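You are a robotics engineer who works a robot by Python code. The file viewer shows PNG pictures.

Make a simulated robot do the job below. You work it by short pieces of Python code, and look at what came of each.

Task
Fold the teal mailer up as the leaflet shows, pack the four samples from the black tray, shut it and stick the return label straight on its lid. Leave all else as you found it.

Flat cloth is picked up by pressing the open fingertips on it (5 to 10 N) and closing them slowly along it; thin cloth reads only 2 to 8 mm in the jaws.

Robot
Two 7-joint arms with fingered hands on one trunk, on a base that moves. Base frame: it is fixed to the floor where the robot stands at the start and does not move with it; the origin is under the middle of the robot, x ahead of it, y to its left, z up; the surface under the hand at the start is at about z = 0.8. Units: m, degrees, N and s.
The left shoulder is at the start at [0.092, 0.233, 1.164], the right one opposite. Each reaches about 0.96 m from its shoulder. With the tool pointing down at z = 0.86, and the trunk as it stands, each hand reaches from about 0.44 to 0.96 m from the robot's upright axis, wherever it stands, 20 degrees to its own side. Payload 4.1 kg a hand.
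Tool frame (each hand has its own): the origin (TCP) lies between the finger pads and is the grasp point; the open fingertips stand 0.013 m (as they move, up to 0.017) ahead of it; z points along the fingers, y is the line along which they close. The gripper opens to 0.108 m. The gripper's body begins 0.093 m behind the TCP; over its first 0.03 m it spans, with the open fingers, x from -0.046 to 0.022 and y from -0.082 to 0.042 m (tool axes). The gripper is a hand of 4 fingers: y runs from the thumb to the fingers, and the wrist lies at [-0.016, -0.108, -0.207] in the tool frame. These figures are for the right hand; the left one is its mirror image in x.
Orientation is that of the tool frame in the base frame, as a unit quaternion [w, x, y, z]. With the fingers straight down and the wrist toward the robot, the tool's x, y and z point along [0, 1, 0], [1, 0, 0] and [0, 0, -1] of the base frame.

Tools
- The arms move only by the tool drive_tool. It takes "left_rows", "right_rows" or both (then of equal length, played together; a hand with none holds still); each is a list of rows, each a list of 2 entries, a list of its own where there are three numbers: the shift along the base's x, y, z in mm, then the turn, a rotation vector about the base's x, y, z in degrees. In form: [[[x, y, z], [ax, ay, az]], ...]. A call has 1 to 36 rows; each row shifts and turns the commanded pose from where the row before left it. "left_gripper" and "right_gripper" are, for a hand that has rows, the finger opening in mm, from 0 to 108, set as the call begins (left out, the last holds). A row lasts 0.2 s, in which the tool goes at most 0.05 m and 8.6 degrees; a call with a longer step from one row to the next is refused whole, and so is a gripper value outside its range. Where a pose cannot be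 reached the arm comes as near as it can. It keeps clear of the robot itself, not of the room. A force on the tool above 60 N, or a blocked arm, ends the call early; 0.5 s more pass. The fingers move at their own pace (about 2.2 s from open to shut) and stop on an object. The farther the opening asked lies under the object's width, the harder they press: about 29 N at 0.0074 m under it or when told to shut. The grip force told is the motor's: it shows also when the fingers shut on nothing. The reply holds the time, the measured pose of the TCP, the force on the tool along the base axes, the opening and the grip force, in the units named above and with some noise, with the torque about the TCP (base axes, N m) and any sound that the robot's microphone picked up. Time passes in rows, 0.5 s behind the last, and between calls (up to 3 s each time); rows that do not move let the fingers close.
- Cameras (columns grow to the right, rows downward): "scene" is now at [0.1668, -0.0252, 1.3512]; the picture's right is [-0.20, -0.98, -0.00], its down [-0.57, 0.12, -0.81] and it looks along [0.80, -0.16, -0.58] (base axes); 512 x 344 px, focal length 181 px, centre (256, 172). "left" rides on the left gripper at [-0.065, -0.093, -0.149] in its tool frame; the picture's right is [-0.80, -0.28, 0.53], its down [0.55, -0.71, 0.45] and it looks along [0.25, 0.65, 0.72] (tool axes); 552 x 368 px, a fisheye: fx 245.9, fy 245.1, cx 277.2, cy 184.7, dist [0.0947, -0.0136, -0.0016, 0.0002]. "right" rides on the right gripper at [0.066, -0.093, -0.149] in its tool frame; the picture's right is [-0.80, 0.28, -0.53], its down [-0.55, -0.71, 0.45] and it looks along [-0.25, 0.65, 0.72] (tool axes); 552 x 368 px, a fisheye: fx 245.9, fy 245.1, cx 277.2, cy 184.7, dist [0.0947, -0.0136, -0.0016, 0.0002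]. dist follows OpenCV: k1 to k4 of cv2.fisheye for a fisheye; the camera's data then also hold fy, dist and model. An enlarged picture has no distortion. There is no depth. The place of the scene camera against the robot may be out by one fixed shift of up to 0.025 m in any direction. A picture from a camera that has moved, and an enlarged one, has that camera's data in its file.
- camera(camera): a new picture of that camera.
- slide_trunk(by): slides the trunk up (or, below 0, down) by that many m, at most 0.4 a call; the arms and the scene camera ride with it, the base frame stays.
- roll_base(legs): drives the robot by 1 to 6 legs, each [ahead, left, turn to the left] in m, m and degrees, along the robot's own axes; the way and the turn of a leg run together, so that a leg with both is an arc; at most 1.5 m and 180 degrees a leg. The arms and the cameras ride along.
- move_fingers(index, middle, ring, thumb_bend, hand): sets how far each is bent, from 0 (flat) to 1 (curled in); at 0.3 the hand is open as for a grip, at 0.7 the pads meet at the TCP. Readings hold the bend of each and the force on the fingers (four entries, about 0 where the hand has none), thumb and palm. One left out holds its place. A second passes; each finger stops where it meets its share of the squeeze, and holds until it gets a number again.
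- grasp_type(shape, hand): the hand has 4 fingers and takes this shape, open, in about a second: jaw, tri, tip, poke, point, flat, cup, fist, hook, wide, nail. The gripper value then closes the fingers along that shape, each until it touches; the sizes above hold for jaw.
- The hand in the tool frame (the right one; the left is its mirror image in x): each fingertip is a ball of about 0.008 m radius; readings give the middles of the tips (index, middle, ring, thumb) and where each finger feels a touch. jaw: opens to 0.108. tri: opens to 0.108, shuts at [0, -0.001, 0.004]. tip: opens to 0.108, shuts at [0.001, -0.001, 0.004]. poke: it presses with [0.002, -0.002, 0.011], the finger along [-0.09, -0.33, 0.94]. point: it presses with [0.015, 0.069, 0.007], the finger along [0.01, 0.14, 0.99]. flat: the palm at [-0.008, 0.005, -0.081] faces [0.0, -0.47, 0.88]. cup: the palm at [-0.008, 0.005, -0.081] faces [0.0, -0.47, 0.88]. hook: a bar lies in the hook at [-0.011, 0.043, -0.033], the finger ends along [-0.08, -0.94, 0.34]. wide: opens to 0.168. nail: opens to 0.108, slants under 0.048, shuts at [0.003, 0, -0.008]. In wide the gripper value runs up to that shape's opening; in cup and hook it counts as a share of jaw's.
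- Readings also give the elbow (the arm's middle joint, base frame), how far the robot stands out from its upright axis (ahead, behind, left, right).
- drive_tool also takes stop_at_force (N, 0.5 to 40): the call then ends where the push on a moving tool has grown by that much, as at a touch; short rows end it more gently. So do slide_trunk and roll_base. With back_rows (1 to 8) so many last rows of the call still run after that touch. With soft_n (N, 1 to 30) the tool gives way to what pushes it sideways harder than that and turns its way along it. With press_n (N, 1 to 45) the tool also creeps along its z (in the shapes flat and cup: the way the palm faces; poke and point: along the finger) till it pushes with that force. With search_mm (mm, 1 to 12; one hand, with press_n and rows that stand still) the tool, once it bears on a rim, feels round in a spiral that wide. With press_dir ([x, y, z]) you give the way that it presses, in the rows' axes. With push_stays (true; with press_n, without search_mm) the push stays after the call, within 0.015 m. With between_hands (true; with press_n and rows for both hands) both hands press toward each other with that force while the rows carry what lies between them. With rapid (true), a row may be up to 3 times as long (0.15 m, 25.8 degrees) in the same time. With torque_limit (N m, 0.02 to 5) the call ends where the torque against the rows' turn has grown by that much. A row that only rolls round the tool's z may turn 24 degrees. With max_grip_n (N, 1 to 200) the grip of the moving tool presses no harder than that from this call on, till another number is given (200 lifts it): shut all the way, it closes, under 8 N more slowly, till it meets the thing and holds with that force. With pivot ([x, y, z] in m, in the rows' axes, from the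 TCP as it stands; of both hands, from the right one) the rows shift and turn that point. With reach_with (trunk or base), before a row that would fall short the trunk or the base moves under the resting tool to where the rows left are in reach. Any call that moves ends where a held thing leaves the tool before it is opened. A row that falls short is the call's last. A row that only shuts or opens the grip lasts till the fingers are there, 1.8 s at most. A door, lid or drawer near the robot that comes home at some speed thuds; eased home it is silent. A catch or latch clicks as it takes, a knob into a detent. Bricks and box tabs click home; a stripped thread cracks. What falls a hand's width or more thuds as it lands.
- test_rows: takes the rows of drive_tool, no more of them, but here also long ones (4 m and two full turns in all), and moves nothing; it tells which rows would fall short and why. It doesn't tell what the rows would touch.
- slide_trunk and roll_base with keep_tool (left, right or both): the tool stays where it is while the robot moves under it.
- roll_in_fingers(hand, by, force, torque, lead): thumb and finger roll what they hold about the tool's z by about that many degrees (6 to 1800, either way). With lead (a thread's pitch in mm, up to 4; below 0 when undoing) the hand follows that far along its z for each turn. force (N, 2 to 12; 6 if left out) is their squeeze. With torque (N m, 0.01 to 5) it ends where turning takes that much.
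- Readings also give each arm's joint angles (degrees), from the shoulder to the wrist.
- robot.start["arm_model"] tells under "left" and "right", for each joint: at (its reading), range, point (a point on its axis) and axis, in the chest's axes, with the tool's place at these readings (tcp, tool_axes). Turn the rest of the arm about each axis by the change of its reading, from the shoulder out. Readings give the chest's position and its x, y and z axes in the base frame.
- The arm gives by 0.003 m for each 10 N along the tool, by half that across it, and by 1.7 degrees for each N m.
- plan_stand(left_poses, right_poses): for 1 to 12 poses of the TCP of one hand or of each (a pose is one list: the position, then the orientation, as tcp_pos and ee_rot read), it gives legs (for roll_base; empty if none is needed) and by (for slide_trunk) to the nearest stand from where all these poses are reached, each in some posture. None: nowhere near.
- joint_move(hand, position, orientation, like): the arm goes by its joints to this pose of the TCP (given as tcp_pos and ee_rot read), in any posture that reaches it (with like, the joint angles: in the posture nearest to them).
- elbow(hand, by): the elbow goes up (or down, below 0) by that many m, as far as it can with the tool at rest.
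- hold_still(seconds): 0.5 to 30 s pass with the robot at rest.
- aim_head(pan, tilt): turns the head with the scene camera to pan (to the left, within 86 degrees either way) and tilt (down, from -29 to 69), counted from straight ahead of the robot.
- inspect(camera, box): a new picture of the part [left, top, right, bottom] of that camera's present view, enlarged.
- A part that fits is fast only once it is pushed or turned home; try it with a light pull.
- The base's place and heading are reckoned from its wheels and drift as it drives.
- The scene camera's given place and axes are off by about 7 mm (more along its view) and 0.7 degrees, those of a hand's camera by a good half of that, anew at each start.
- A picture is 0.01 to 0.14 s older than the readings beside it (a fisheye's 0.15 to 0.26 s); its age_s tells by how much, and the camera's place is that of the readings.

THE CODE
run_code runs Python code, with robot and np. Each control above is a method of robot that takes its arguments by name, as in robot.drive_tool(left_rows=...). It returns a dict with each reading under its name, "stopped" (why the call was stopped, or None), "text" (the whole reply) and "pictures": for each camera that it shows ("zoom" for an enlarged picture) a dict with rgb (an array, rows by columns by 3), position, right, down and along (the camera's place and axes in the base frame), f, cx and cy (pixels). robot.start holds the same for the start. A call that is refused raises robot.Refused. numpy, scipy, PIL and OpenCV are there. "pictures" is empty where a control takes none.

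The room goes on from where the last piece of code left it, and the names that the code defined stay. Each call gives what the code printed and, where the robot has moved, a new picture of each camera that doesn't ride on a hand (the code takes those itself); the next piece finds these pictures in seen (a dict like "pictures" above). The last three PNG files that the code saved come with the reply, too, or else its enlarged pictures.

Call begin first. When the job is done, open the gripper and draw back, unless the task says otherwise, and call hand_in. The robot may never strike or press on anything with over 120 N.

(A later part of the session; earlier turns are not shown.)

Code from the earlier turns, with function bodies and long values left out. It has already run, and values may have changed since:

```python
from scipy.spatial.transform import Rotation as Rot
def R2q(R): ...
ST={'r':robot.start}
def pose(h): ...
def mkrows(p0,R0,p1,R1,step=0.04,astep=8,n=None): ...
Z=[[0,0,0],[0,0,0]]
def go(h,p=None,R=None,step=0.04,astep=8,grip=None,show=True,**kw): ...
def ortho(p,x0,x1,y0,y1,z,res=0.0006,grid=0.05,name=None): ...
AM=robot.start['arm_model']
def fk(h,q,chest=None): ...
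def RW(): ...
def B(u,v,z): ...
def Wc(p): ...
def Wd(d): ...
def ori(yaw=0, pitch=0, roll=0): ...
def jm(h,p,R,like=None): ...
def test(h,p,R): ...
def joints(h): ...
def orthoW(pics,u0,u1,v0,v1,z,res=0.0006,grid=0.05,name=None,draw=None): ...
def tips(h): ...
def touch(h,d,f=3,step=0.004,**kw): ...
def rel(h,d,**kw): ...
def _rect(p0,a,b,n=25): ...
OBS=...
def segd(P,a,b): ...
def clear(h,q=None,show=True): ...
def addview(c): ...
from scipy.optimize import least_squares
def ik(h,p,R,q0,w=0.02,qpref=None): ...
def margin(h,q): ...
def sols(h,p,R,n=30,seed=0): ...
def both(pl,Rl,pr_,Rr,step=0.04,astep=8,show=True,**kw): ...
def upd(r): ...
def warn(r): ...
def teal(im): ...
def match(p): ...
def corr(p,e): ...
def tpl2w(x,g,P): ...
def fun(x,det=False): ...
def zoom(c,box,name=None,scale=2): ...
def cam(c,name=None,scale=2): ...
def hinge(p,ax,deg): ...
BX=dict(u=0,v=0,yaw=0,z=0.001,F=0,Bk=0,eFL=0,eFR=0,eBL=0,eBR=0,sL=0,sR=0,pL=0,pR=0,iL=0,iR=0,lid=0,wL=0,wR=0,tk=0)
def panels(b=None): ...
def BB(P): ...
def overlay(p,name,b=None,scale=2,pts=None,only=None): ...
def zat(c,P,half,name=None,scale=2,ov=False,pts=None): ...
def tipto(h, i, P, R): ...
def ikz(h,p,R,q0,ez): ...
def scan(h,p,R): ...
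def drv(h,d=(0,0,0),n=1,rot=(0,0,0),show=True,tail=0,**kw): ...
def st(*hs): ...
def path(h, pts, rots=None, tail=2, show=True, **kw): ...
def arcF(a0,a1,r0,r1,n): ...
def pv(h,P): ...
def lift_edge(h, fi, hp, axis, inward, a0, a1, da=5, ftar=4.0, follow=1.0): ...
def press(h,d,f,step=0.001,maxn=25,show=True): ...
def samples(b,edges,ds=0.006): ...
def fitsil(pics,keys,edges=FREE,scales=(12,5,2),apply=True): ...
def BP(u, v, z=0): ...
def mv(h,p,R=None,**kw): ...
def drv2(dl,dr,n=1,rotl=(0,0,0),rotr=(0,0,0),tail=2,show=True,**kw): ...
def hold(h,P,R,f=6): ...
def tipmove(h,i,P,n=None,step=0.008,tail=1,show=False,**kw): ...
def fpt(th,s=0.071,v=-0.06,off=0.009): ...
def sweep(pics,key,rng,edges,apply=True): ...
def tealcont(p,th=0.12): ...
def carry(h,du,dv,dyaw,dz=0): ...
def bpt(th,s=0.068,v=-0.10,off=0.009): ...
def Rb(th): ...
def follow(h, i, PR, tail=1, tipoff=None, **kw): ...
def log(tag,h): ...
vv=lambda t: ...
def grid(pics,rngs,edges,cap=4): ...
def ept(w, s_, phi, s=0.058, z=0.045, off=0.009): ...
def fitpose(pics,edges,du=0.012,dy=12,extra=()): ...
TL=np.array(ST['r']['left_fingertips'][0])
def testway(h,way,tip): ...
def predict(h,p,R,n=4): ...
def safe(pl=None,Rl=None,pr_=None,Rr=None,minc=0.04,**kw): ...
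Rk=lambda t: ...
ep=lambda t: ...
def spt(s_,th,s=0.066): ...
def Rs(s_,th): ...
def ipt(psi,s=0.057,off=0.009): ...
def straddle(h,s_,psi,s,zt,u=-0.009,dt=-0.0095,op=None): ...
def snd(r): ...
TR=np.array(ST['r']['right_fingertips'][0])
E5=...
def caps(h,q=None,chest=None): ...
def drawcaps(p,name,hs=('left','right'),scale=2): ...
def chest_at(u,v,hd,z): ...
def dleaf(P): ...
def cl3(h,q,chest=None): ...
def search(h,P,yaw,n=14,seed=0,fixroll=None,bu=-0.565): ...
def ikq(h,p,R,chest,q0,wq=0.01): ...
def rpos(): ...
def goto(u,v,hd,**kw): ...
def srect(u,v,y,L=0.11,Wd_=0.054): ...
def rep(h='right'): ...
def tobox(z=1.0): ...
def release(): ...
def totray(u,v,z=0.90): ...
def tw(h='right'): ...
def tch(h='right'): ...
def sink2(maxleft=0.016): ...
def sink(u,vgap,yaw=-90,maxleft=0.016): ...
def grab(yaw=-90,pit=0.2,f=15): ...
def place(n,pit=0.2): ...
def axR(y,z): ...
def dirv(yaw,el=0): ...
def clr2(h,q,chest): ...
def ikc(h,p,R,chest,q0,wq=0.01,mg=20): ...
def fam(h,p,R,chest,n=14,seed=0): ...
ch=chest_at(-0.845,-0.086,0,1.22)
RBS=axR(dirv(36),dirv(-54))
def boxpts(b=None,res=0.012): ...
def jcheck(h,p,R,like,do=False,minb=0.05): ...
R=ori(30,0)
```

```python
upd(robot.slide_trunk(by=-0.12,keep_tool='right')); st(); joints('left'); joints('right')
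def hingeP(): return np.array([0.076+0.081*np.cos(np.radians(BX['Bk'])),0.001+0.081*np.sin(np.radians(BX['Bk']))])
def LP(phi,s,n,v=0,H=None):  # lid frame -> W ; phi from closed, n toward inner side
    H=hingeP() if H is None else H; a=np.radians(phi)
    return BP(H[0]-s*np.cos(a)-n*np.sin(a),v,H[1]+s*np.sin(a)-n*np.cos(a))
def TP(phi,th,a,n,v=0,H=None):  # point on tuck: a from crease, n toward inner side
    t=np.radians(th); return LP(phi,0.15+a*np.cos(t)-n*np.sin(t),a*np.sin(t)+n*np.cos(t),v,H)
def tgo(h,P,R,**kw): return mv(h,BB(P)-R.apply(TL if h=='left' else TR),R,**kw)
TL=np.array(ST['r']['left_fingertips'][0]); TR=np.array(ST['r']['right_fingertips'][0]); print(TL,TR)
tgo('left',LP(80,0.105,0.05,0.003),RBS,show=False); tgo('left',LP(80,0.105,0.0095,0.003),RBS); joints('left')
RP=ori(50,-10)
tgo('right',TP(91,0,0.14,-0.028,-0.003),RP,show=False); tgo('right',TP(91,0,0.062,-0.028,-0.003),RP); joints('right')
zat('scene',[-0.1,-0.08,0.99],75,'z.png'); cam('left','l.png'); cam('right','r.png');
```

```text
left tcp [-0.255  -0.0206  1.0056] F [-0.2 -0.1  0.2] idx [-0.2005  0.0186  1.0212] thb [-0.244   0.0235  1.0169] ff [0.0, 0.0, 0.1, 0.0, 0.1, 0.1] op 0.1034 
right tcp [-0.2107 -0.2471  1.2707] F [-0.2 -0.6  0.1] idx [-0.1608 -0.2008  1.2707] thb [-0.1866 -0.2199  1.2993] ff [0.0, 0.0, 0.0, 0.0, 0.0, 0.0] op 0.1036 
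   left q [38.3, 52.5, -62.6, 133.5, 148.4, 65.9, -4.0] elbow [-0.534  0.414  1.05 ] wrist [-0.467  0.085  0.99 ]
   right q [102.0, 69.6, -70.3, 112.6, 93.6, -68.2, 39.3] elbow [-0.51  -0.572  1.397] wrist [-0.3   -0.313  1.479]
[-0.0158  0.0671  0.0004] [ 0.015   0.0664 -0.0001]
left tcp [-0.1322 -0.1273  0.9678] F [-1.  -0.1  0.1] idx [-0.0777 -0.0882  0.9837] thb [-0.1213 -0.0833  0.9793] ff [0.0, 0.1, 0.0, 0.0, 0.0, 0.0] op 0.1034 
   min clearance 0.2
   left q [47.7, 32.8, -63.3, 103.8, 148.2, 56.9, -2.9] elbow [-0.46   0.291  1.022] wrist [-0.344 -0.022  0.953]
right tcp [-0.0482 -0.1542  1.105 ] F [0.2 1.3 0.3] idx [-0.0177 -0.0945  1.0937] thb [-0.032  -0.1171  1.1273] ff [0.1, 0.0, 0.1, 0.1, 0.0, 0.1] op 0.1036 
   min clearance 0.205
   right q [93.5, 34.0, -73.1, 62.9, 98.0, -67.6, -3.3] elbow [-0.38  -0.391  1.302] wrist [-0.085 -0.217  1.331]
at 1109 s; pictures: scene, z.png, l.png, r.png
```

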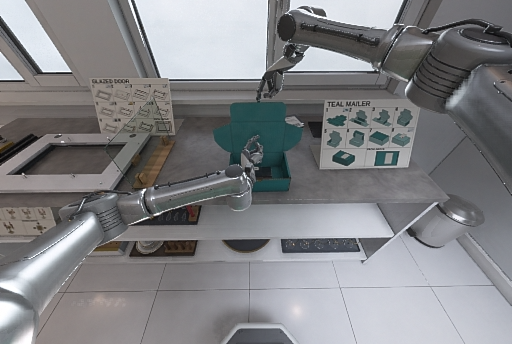

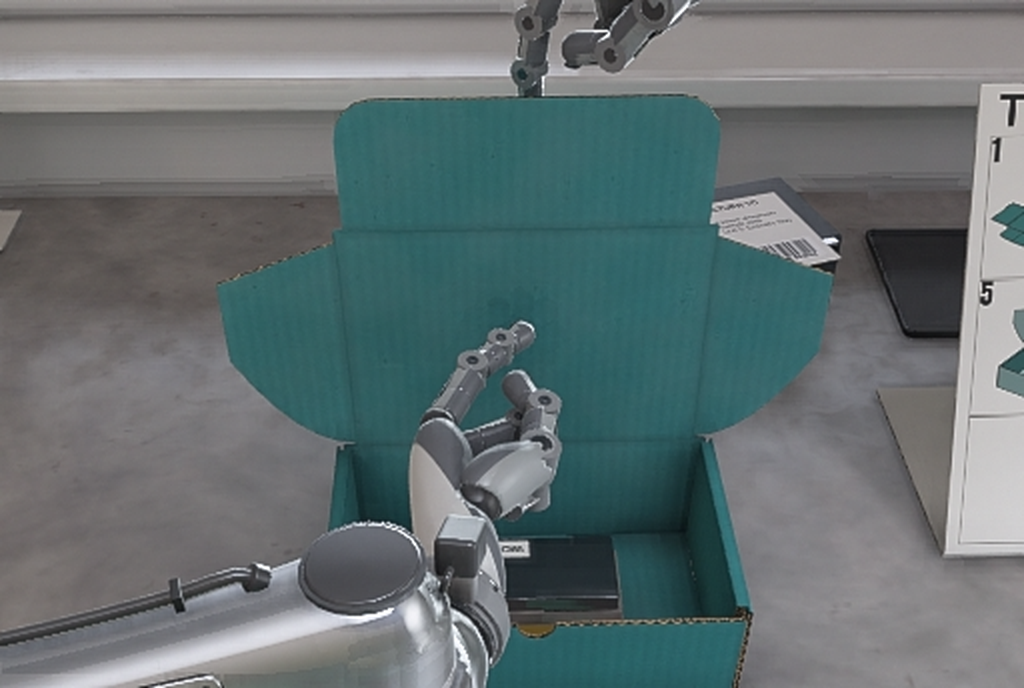

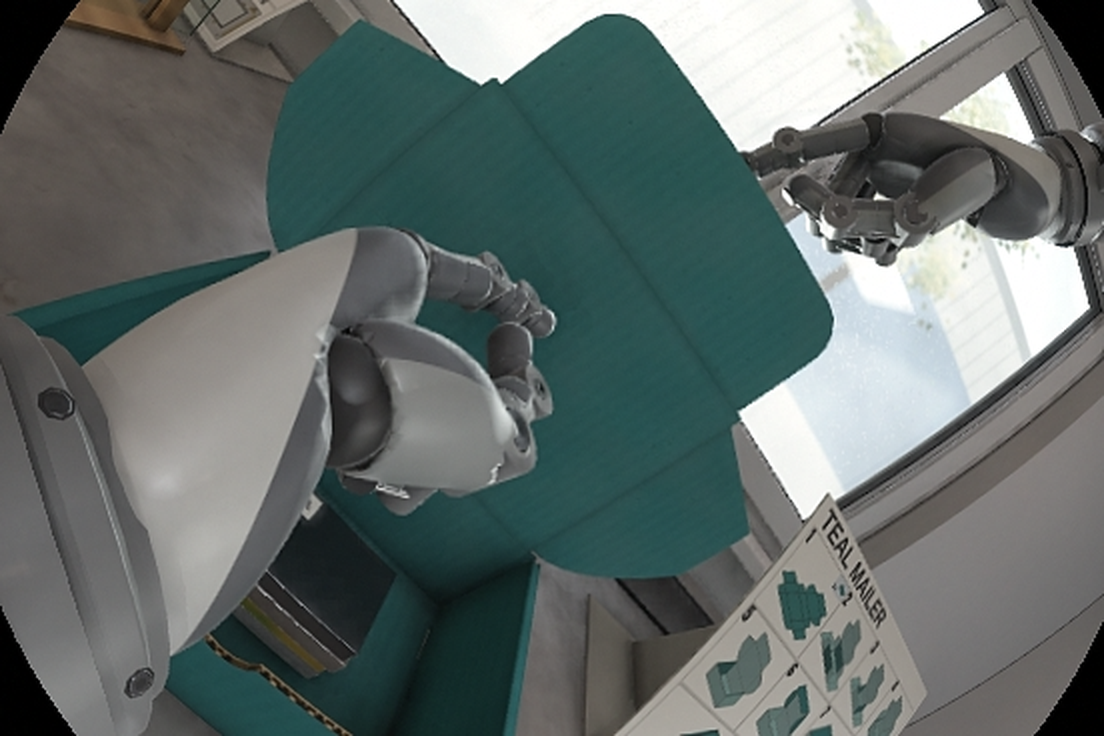

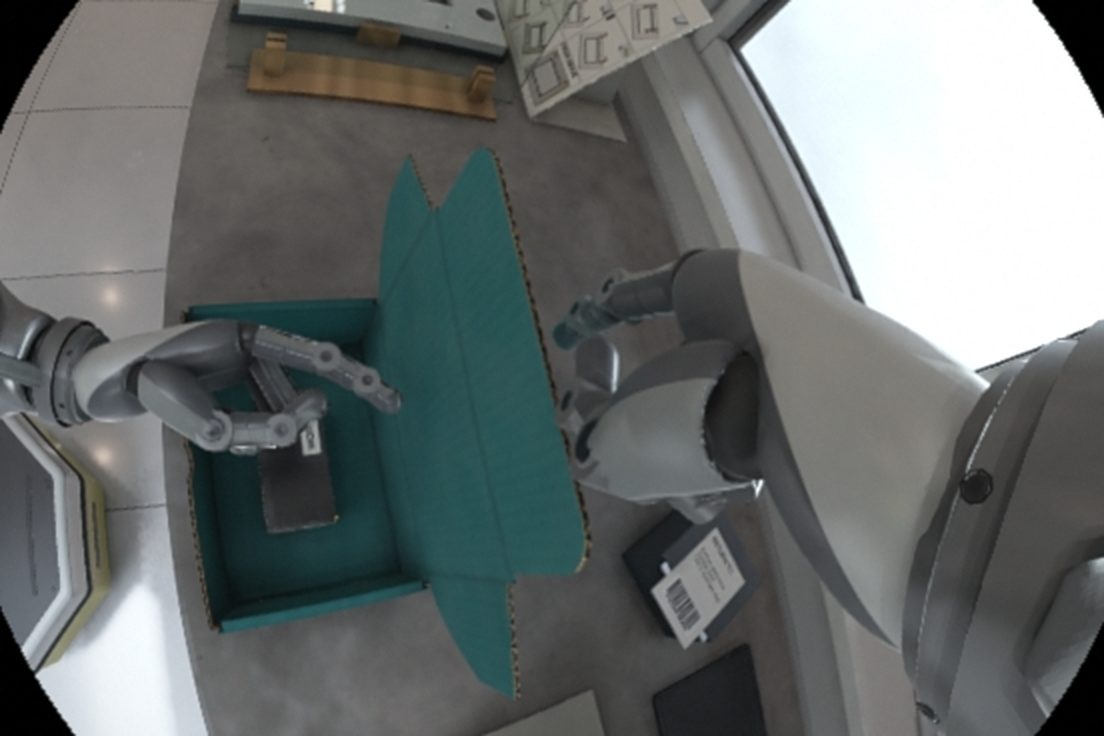

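```python
def rp(th): return ori(50,-10+15*th/90)
follow('right',0,[(TP(89,0,0.061,-0.0095,-0.003),RP),(TP(81,3,0.061,-0.0095,-0.003),RP)],tipoff=TR); st()
for ths in ([8,14,20,26],[32,38,44,50]):
    follow('right',0,[(TP(80-2*min(1,t/37),t,0.060,-0.0095,-0.003),rp(t)) for t in ths],tipoff=TR); st()
zat('scene',[-0.1,-0.08,0.99],75,'z.png'); pl=cam('left','l.png'); pr=cam('right','r.png');
```

```text
left tcp [-0.1325 -0.1275  0.9681] F [-1.2 -0.4  0.9] idx [-0.0781 -0.0883  0.9841] thb [-0.1216 -0.0834  0.9796] ff [0.3, 0.0, 0.1, 0.1, 0.0, 0.0] op 0.1034 
right tcp [-0.1081 -0.1524  1.1049] F [ 1.2 -0.  -0.2] idx [-0.0771 -0.0916  1.0933] thb [-0.0917 -0.1153  1.1272] ff [0.9, 0.0, 0.0, 0.1, 0.0, 0.0] op 0.0 
left tcp [-0.1341 -0.1274  0.9665] F [-4.7 -0.3 -2.8] idx [-0.081  -0.09    0.9798] thb [-0.1232 -0.0833  0.9779] ff [5.6, 0.0, 0.0, 0.0, 0.0, 0.0] op 0.1034 
right tcp [-0.1397 -0.1551  1.089 ] F [3.  0.3 1.4] idx [-0.1062 -0.0934  1.0818] thb [-0.1241 -0.1194  1.114 ] ff [4.0, 0.0, 0.0, 0.1, 0.1, 0.0] op 0.0 
left tcp [-0.1332 -0.1286  0.9671] F [-4.6 -1.2 -5.2] idx [-0.0778 -0.0889  0.9812] thb [-0.1221 -0.0845  0.9784] ff [6.0, 0.0, 0.0, 0.0, 0.0, 0.0] op 0.1034 
right tcp [-0.1596 -0.1542  1.0692] F [2.5 1.3 2.2] idx [-0.1279 -0.0931  1.0672] thb [-0.1459 -0.1199  1.0971] ff [4.5, 0.1, 0.0, 0.1, 0.0, 0.0] op 0.1037
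at 1114 s; pictures: scene, z.png, l.png, r.png
```

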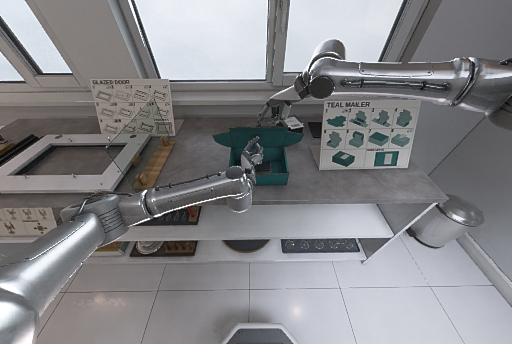

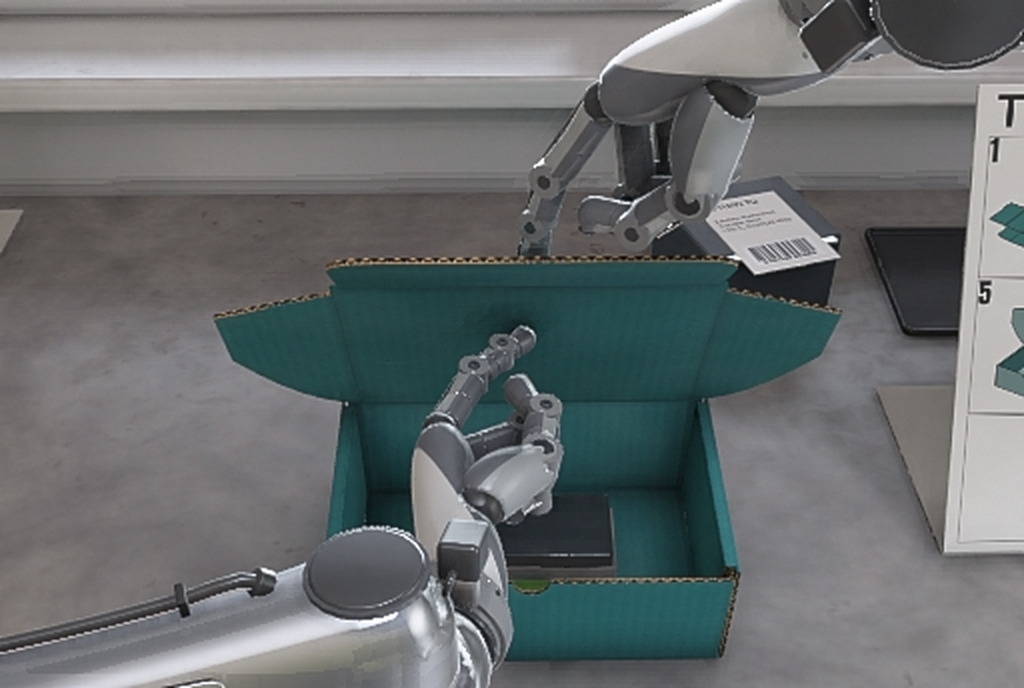

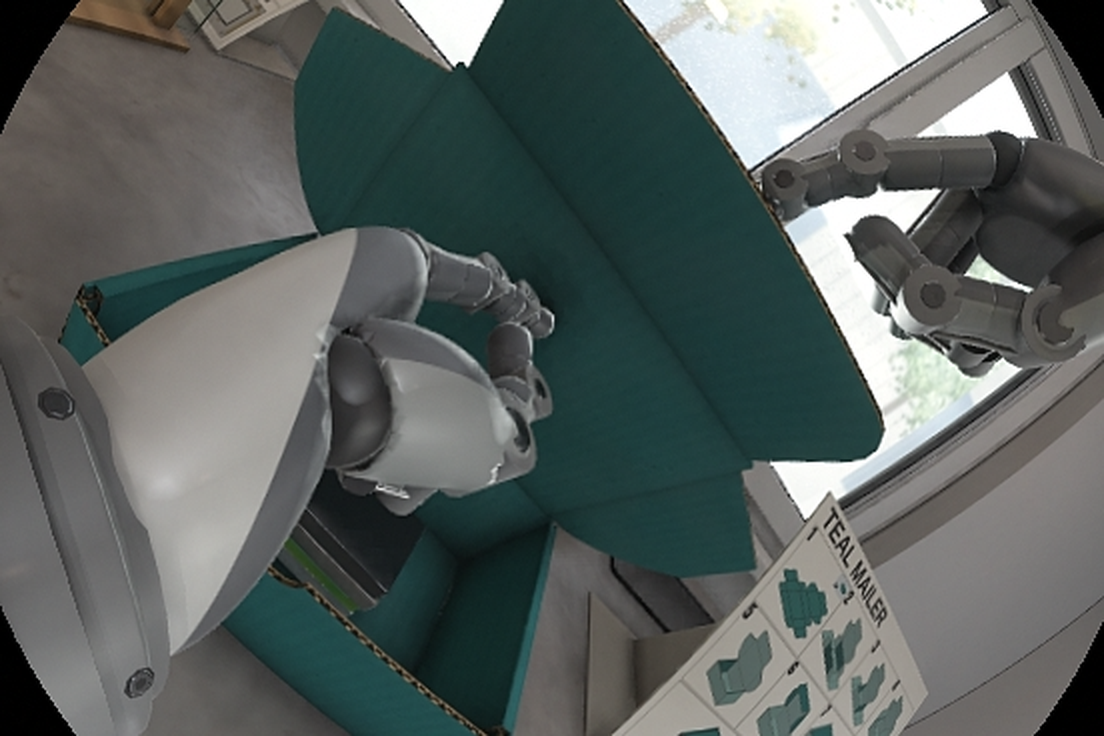

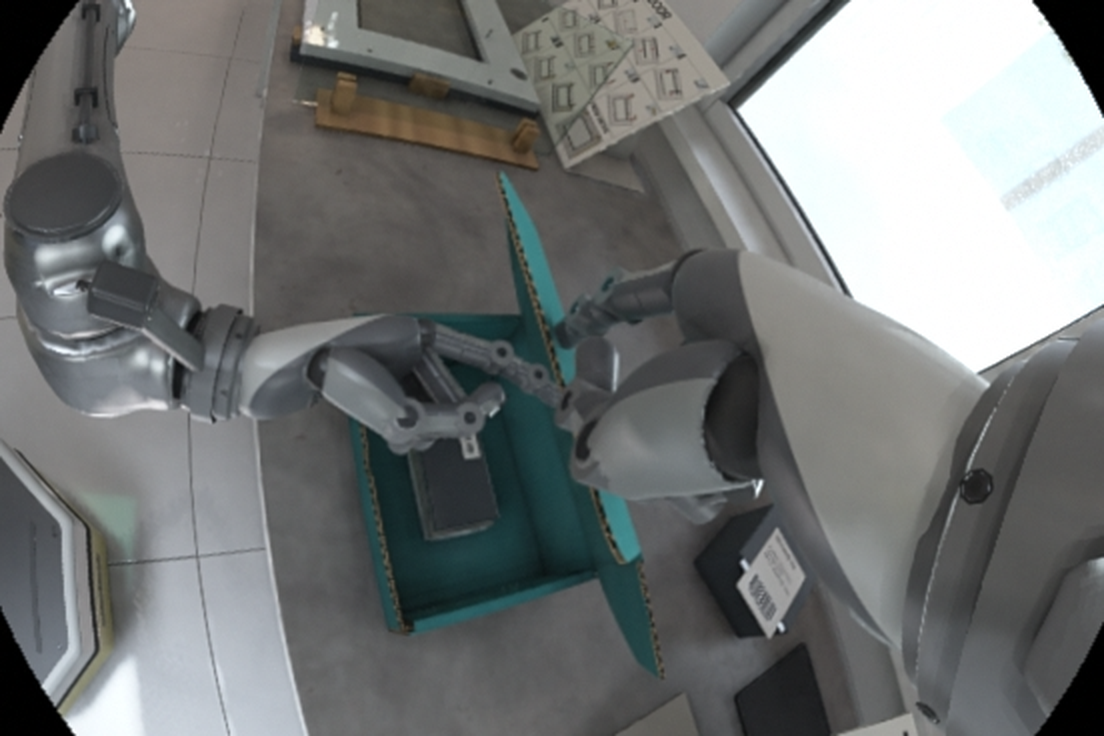

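```python
ps=zat('scene',[-0.1,-0.08,0.95],75)
BX.update(u=-0.10,lid=30,tk=22,Bk=89)
grid([ps,pl,pr],dict(u=np.linspace(-0.115,-0.085,7),lid=np.linspace(20,40,6),tk=np.linspace(10,40,7),yaw=np.linspace(-3,3,4)),E5,cap=8)
fitsil([ps,pl,pr],['u','v','yaw','F','Bk','lid','tk'],E5,scales=(5,3,1.5))
overlay(ps,'z.png'); overlay(pl,'l.png'); overlay(pr,'r.png'); tch('left'); tch('right')
```

```text
[(3.18, (-0.09, 28.0, 25.0, -1.0)), (3.19, (-0.095, 28.0, 20.0, -1.0)), (3.27, (-0.095, 28.0, 15.0, -1.0)), (3.29, (-0.085, 32.0, 15.0, -1.0))]
{'u': -0.0879, 'v': -0.0905, 'yaw': -0.6802, 'F': 80.2244, 'Bk': 92.3315, 'lid': 24.7156, 'tk': 22.2506} inliers 0.51
    touch W [[-0.0706, -0.09, 0.9857], None, None, None]
    touch W [[-0.1319, -0.0926, 1.0637], None, None, None]
at 1114 s; pictures: z.png, l.png, r.png
```

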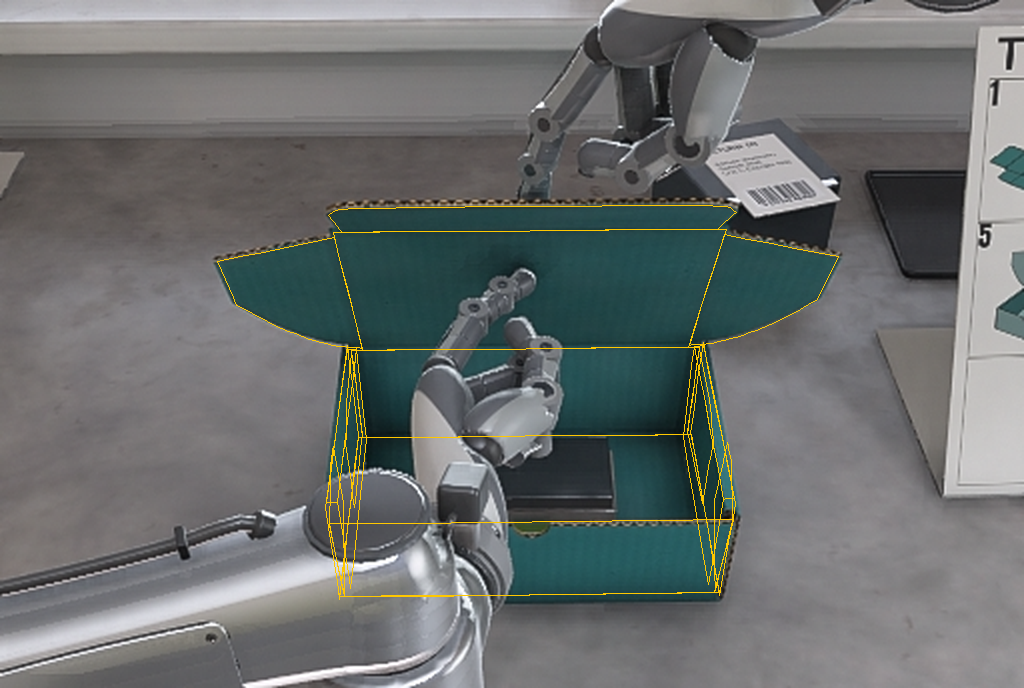

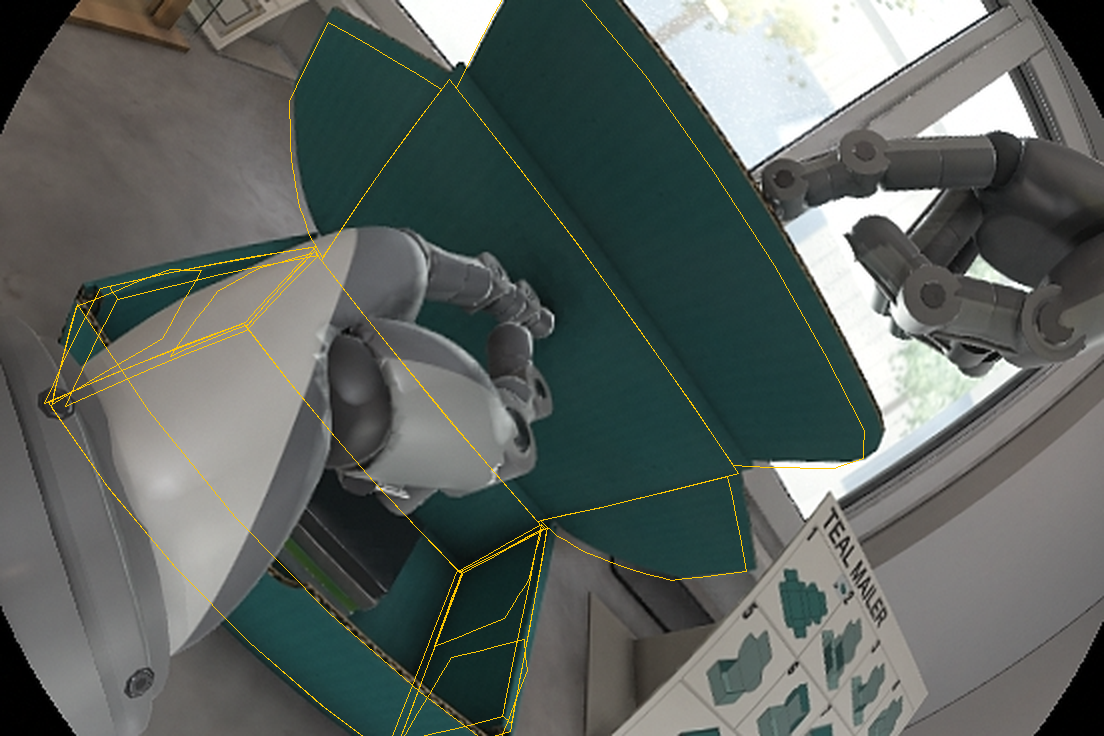

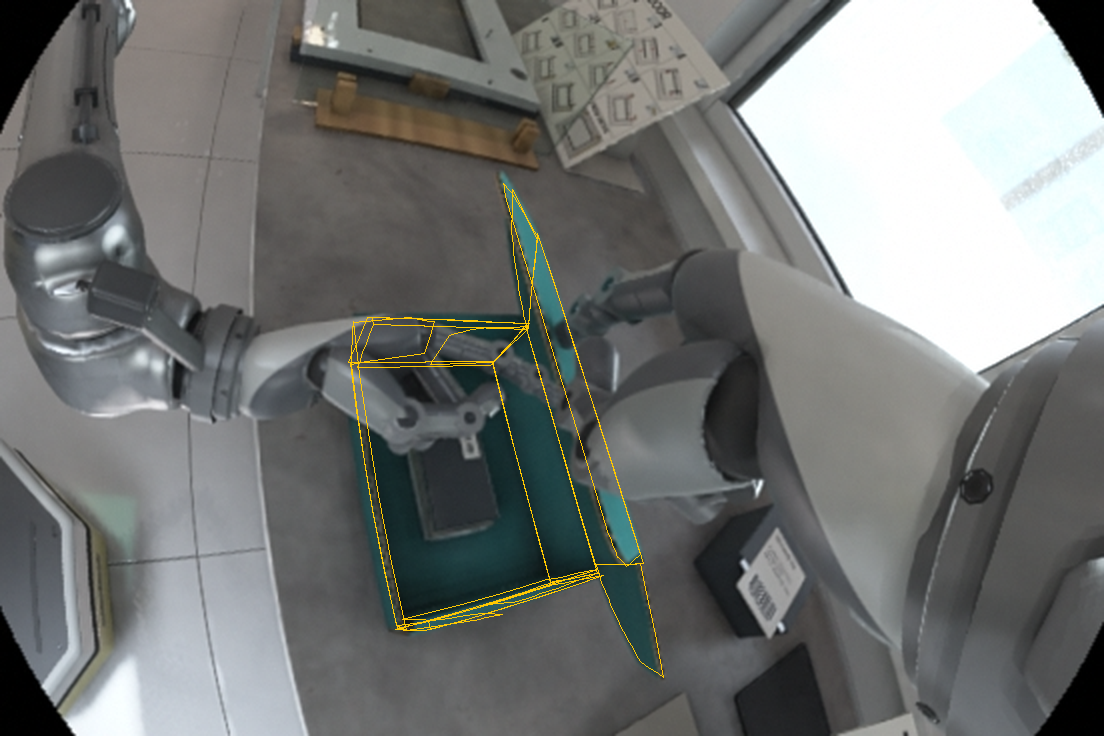

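```python
t=tips('right')[0]
follow('right',0,[(t+[0.012,0,0.014],rp(40)),(t+[0.05,0,0.035],rp(20)),(t+[0.10,0,0.075],rp(0)),(t+[0.13,0,0.085],rp(0))],tipoff=TR); st()
def look(keys,edges=E5,g=None,half=75,c=None,names=True):
    ps=zat('scene',BP(0,0,0.13) if c is None else c,half); pl=cam('left'); pr=cam('right'); P=[ps,pl,pr]
    if g: grid(P,g,edges,cap=8)
    fitsil(P,keys,edges,scales=(5,3,1.5))
    if names: overlay(ps,'z.png'); overlay(pl,'l.png'); overlay(pr,'r.png')
    return P
BX.update(F=85,Bk=87,lid=5,tk=3)
P=look(['u','v','yaw','F','Bk','lid','tk'],g=dict(u=np.linspace(-0.11,-0.08,7),lid=np.linspace(0,15,4),tk=np.linspace(0,15,4),yaw=np.linspace(-3,3,4)))
```

```text
left tcp [-0.1328 -0.1263  0.9676] F [ 0.3 -0.8 -1. ] idx [-0.0773 -0.086   0.9823] thb [-0.1218 -0.0823  0.9791] ff [0.1, 0.0, 0.0, 0.0, 0.0, 0.0] op 0.0 
right tcp [-0.029  -0.1514  1.1607] F [ 0.1  0.1 -0.1] idx [ 0.0023 -0.0913  1.1481] thb [-0.0128 -0.1139  1.1826] ff [0.0, 0.0, 0.0, 0.0, 0.1, 0.0] op 0.0 
[(2.56, (-0.09, 15.0, 5.0, -1.0)), (2.66, (-0.095, 15.0, 5.0, -1.0)), (2.66, (-0.09, 15.0, 10.0, -1.0)), (2.71, (-0.095, 15.0, 0.0, -1.0))]
{'u': -0.0914, 'v': -0.0901, 'yaw': -0.6165, 'F': 85.6964, 'Bk': 88.6584, 'lid': 13.8189, 'tk': 1.2524} inliers 0.59
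at 1118 s; pictures: scene, z.png, l.png, r.png
```

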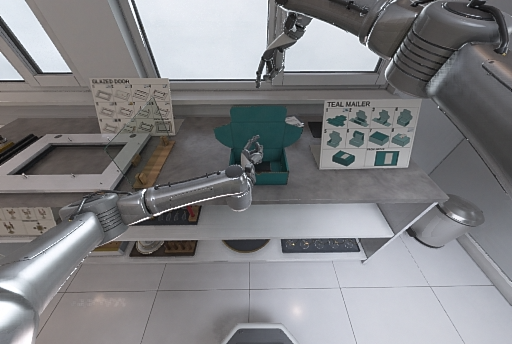

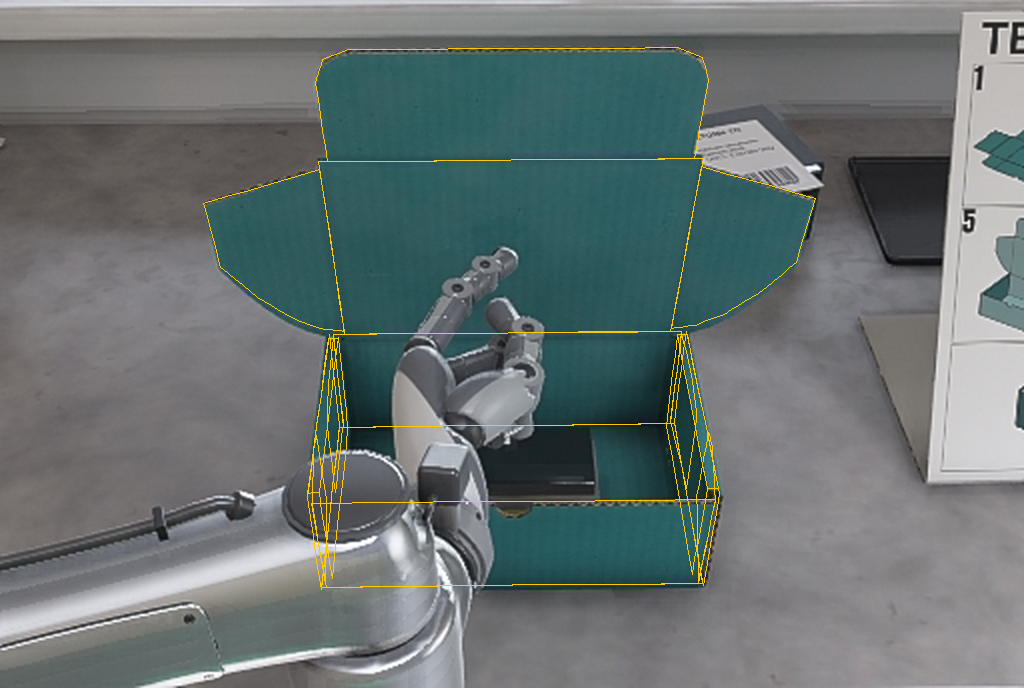

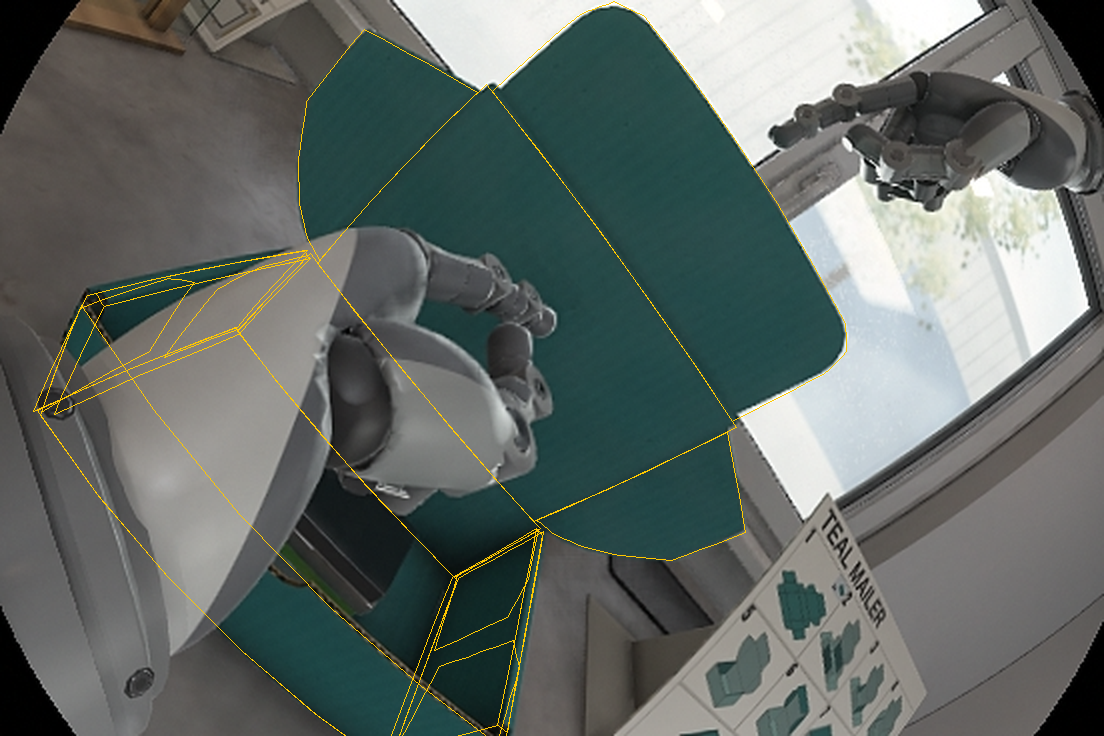

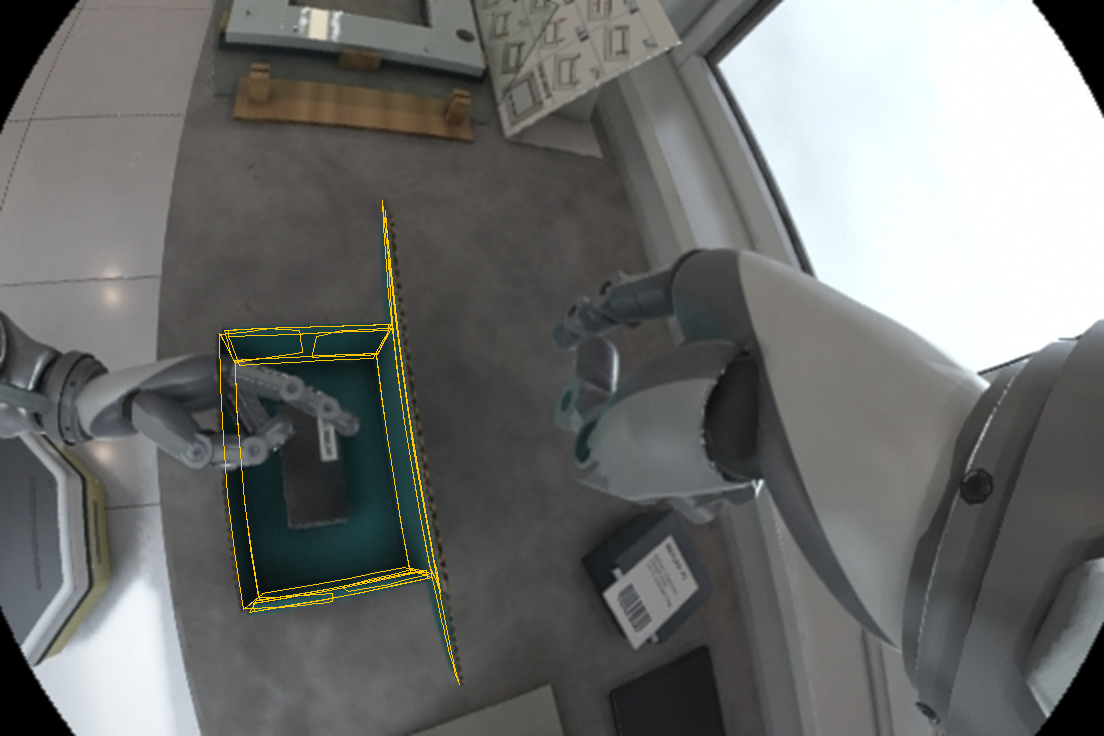

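```python
BX['u']=-0.0925
PH=86
tgo('left',LP(78,0.132,0.025,0.003),RBS,show=False); tgo('left',LP(PH,0.133,0.0095,0.003),RBS); tch('left')
tgo('right',TP(PH+2,0,0.12,-0.03,-0.003),RP,show=False); tgo('right',TP(PH+2,0,0.063,-0.025,-0.003),RP); joints('right')
def both(LP_,RP_,tail=1,**kw):
    pl0,Rl0=pose('left'); pr0,Rr0=pose('right'); a=[];b=[]
    for (Pl,Rl),(Pr,Rr) in zip(LP_,RP_):
        pl1=BB(Pl)-Rl.apply(TL); pr1=BB(Pr)-Rr.apply(TR)
        n=max(len(mkrows(pl0,Rl0,pl1,Rl,0.010,4)),len(mkrows(pr0,Rr0,pr1,Rr,0.010,4)))
        a+=mkrows(pl0,Rl0,pl1,Rl,n=n); b+=mkrows(pr0,Rr0,pr1,Rr,n=n); pl0,Rl0,pr0,Rr0=pl1,Rl,pr1,Rr
    return upd(robot.drive_tool(left_rows=a+[Z]*tail,right_rows=b+[Z]*tail,**kw))
def mf(): 
    r=ST['r']; print('    meanF',[Wd(r[h+'_mean force']).round(1).tolist() for h in ('left','right') if h+'_mean force' in r])
def tstage(ths):
    both([(LP(PH,0.133-0.010*min(1,t/50),0.0095,0.003),RBS) for t in ths],[(TP(PH-2*min(1,t/30),t,0.062-0.005*min(1,t/50),-0.0095,-0.003),rp(t)) for t in ths],tail=3); st(); mf()
tstage([0,6,12,18]); tstage([24,30,36])
BX.update(lid=8,tk=30)
P=look(['u','v','yaw','Bk','lid','tk'],g=dict(u=np.linspace(-0.095,-0.065,7),lid=np.linspace(0,24,5),tk=np.linspace(15,40,6),Bk=[78,83,88]))
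```

```text
left tcp [-0.0876 -0.1254  0.9996] F [ 0.4 -0.   0.3] idx [-0.0335 -0.086   1.015 ] thb [-0.0768 -0.0813  1.0111] ff [0.4, 0.1, 0.0, 0.1, 0.0, 0.1] op 0.0 
   min clearance 0.183
    touch W [None, None, None, None]
right tcp [-0.0272 -0.1548  1.1074] F [ 0.1 -0.2  0.3] idx [ 0.0045 -0.0948  1.0951] thb [-0.0108 -0.1176  1.1296] ff [0.0, 0.0, 0.1, 0.0, 0.0, 0.0] op 0.0 
   min clearance 0.197
   right q [94.1, 29.7, -72.5, 53.1, 99.0, -68.9, -8.9] elbow [-0.374 -0.361  1.302] wrist [-0.064 -0.216  1.332]
left tcp [-0.0889 -0.1268  0.995 ] F [-6.7  0.2  1.9] idx [-0.036  -0.0875  1.0104] thb [-0.0782 -0.0827  1.0066] ff [6.0, 0.0, 0.0, 0.1, 0.0, 0.0] op 0.1038 
right tcp [-0.0757 -0.1543  1.0976] F [ 3.7 -0.7  0.7] idx [-0.0424 -0.0921  1.0898] thb [-0.06   -0.1183  1.1221] ff [3.5, 0.0, 0.1, 0.1, 0.0, 0.1] op 0.0 
    meanF [[-5.6, 0.4, 2.0], [3.1, -0.1, 0.1]]
left tcp [-0.0882 -0.1292  0.9887] F [-4.2 -1.3 -2.2] idx [-0.0316 -0.0883  1.0026] thb [-0.077  -0.0851  0.9998] ff [4.8, 0.1, 0.0, 0.0, 0.0, 0.1] op 0.0002 
right tcp [-0.0908 -0.1533  1.0864] F [2.9 0.2 1.6] idx [-0.0589 -0.0918  1.0812] thb [-0.0761 -0.1181  1.1126] ff [3.4, 0.0, 0.0, 0.0, 0.0, 0.1] op 0.0 
    meanF [[-4.4, -0.5, -0.7], [3.2, 0.1, 1.5]]
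[(3.35, (-0.065, 18.0, 25.0, 88.0)), (3.59, (-0.065, 24.0, 25.0, 83.0)), (3.73, (-0.065, 18.0, 20.0, 88.0)), (3.75, (-0.065, 18.0, 30.0, 88.0))]
{'u': -0.0588, 'v': -0.0893, 'yaw': -0.877, 'Bk': 90.3622, 'lid': 17.6985, 'tk': 20.7633} inliers 0.52
at 1125 s; pictures: scene, z.png, l.png, r.png
```

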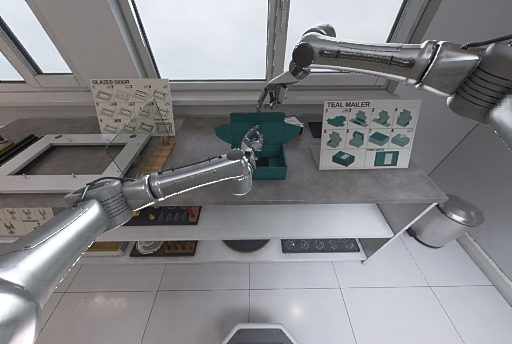

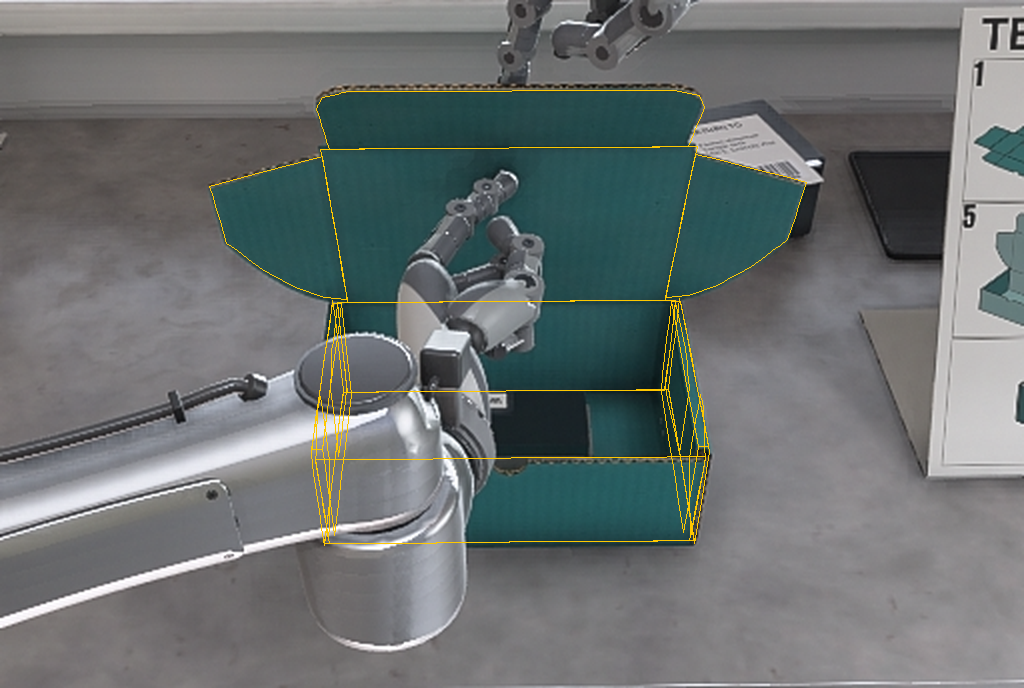

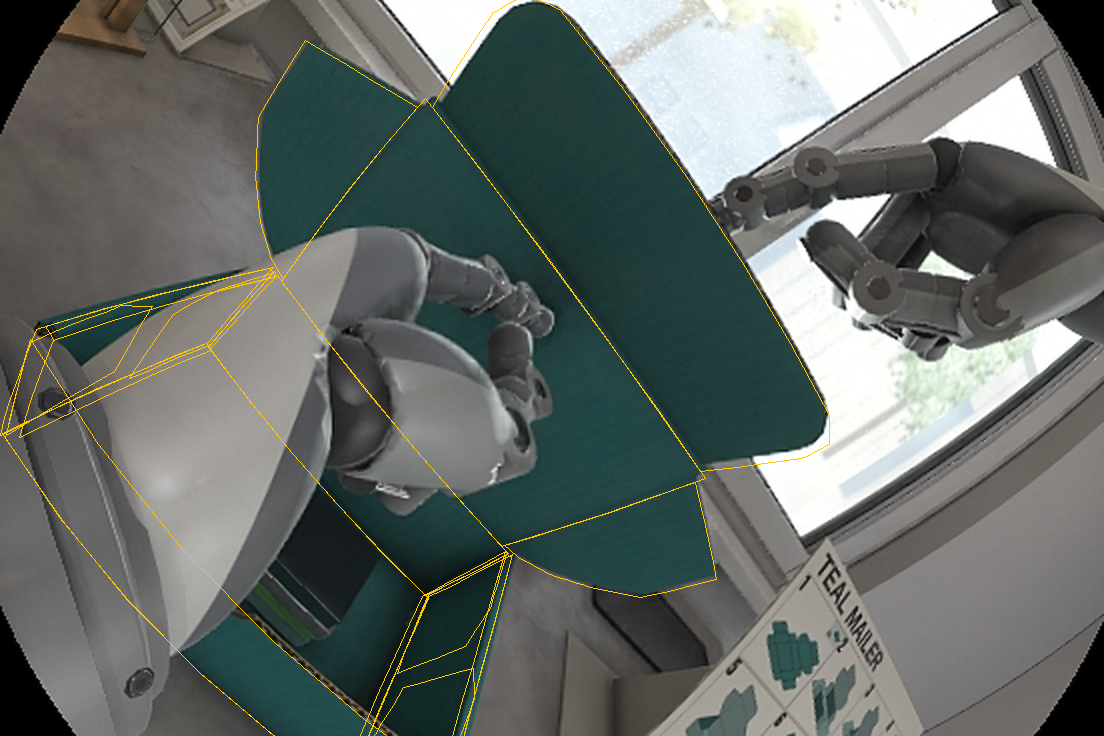

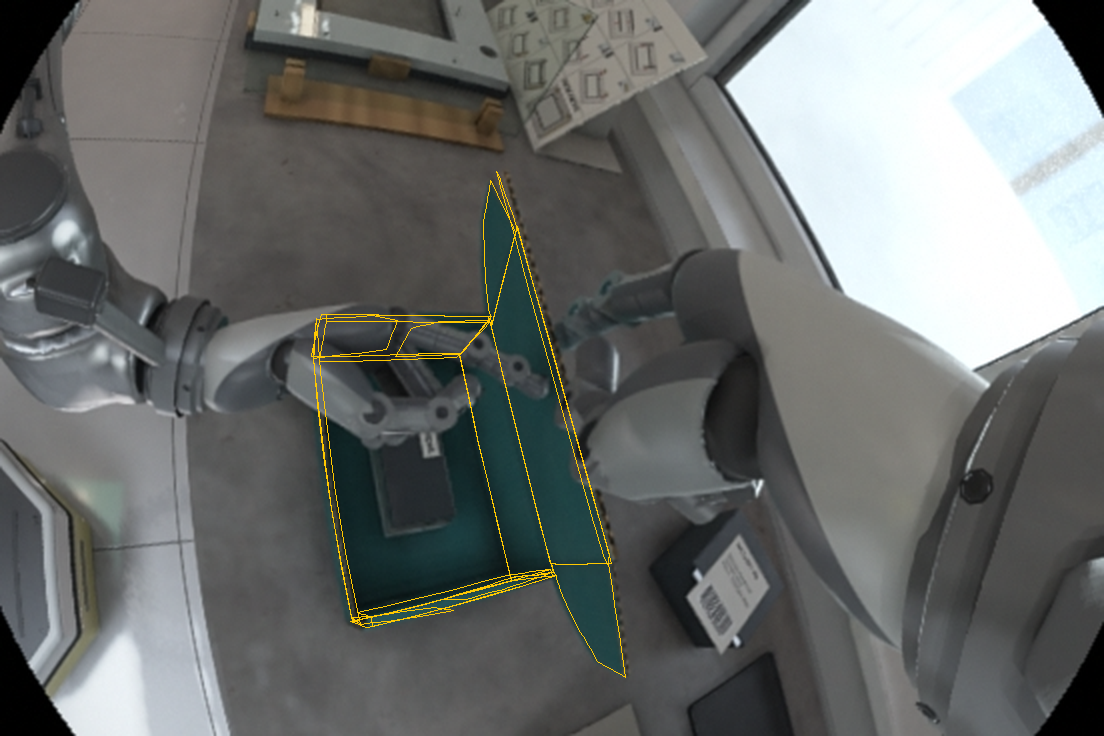

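```python
t=tips('right')[0]
follow('right',0,[(t+[0.012,0,0.010],rp(30)),(t+[0.04,0,0.03],rp(20)),(t+[0.06,0,0.08],rp(10))],tipoff=TR); st()
tgo('left',[-0.10,-0.06,1.03],RBS,show=False); tgo('left',[-0.18,0.08,1.08],RBS); joints('left')
tgo('right',[-0.06,-0.12,1.2],ori(30,0),show=False); tgo('right',[-0.14,-0.14,1.15],ori(0,0)); joints('right')
upd(robot.grasp_type(shape='jaw',hand='right')); drv('right',(0,0,0),8,right_gripper=26,max_grip_n=18)
BX.update(lid=15,tk=2,Bk=88.5)
P=look(['u','v','yaw','F','Bk','lid','tk'],g=dict(u=np.linspace(-0.07,-0.05,5),lid=np.linspace(5,20,4),tk=np.linspace(0,10,3)))
```

```text
left tcp [-0.0853 -0.1275  0.991 ] F [0.4 0.6 0.5] idx [-0.0302 -0.0875  1.0056] thb [-0.0742 -0.0834  1.0022] ff [0.0, 0.0, 0.0, 0.1, 0.0, 0.1] op 0.0002 
right tcp [-0.0308 -0.1505  1.1705] F [-0.1 -0.3 -0.8] idx [-7.0000e-04 -8.9700e-02  1.1605e+00] thb [-0.0153 -0.1136  1.1938] ff [0.0, 0.0, 0.1, 0.0, 0.0, 0.1] op 0.1037 
left tcp [-0.234   0.042   1.0646] F [-0.1  0.1 -0.2] idx [-0.1791  0.0821  1.08  ] thb [-0.223   0.0861  1.0762] ff [0.0, 0.0, 0.0, 0.0, 0.0, 0.0] op 0.0002 
   min clearance 0.188
   left q [41.8, 65.0, -56.8, 136.4, 158.4, 60.0, -0.9] elbow [-0.548  0.463  1.122] wrist [-0.446  0.147  1.049]
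right tcp [-0.2065 -0.1563  1.1516] F [-0.2  0.1  0.5] idx [-0.1394 -0.1423  1.1521] thb [-0.172  -0.1448  1.1803] ff [0.0, 0.0, 0.0, 0.0, 0.1, 0.1] op 0.1037 
   min clearance 0.274
   right q [101.6, 53.5, -84.6, 119.7, 67.7, -77.3, 91.6] elbow [-0.436 -0.492  1.376] wrist [-0.317 -0.17   1.359]
right tcp [-0.2064 -0.1564  1.1514] F [ 0.  -0.1 -0.5] idx [-0.1861 -0.1489  1.1474] thb [-0.2276 -0.1575  1.1484] ff [0.0, 0.0, 0.1, 0.0, 0.0, 0.0] op 0.0271 
[(1.78, (-0.060000000000000005, 10.0, 10.0)), (1.84, (-0.05500000000000001, 15.0, 0.0)), (1.9, (-0.060000000000000005, 15.0, 0.0)), (1.95, (-0.060000000000000005, 10.0, 5.0))]
{'u': -0.0577, 'v': -0.0884, 'yaw': -0.6953, 'F': 86.0689, 'Bk': 91.3004, 'lid': 8.1485, 'tk': 6.5992} inliers 0.75
at 1139 s; pictures: scene, z.png, l.png, r.png
```

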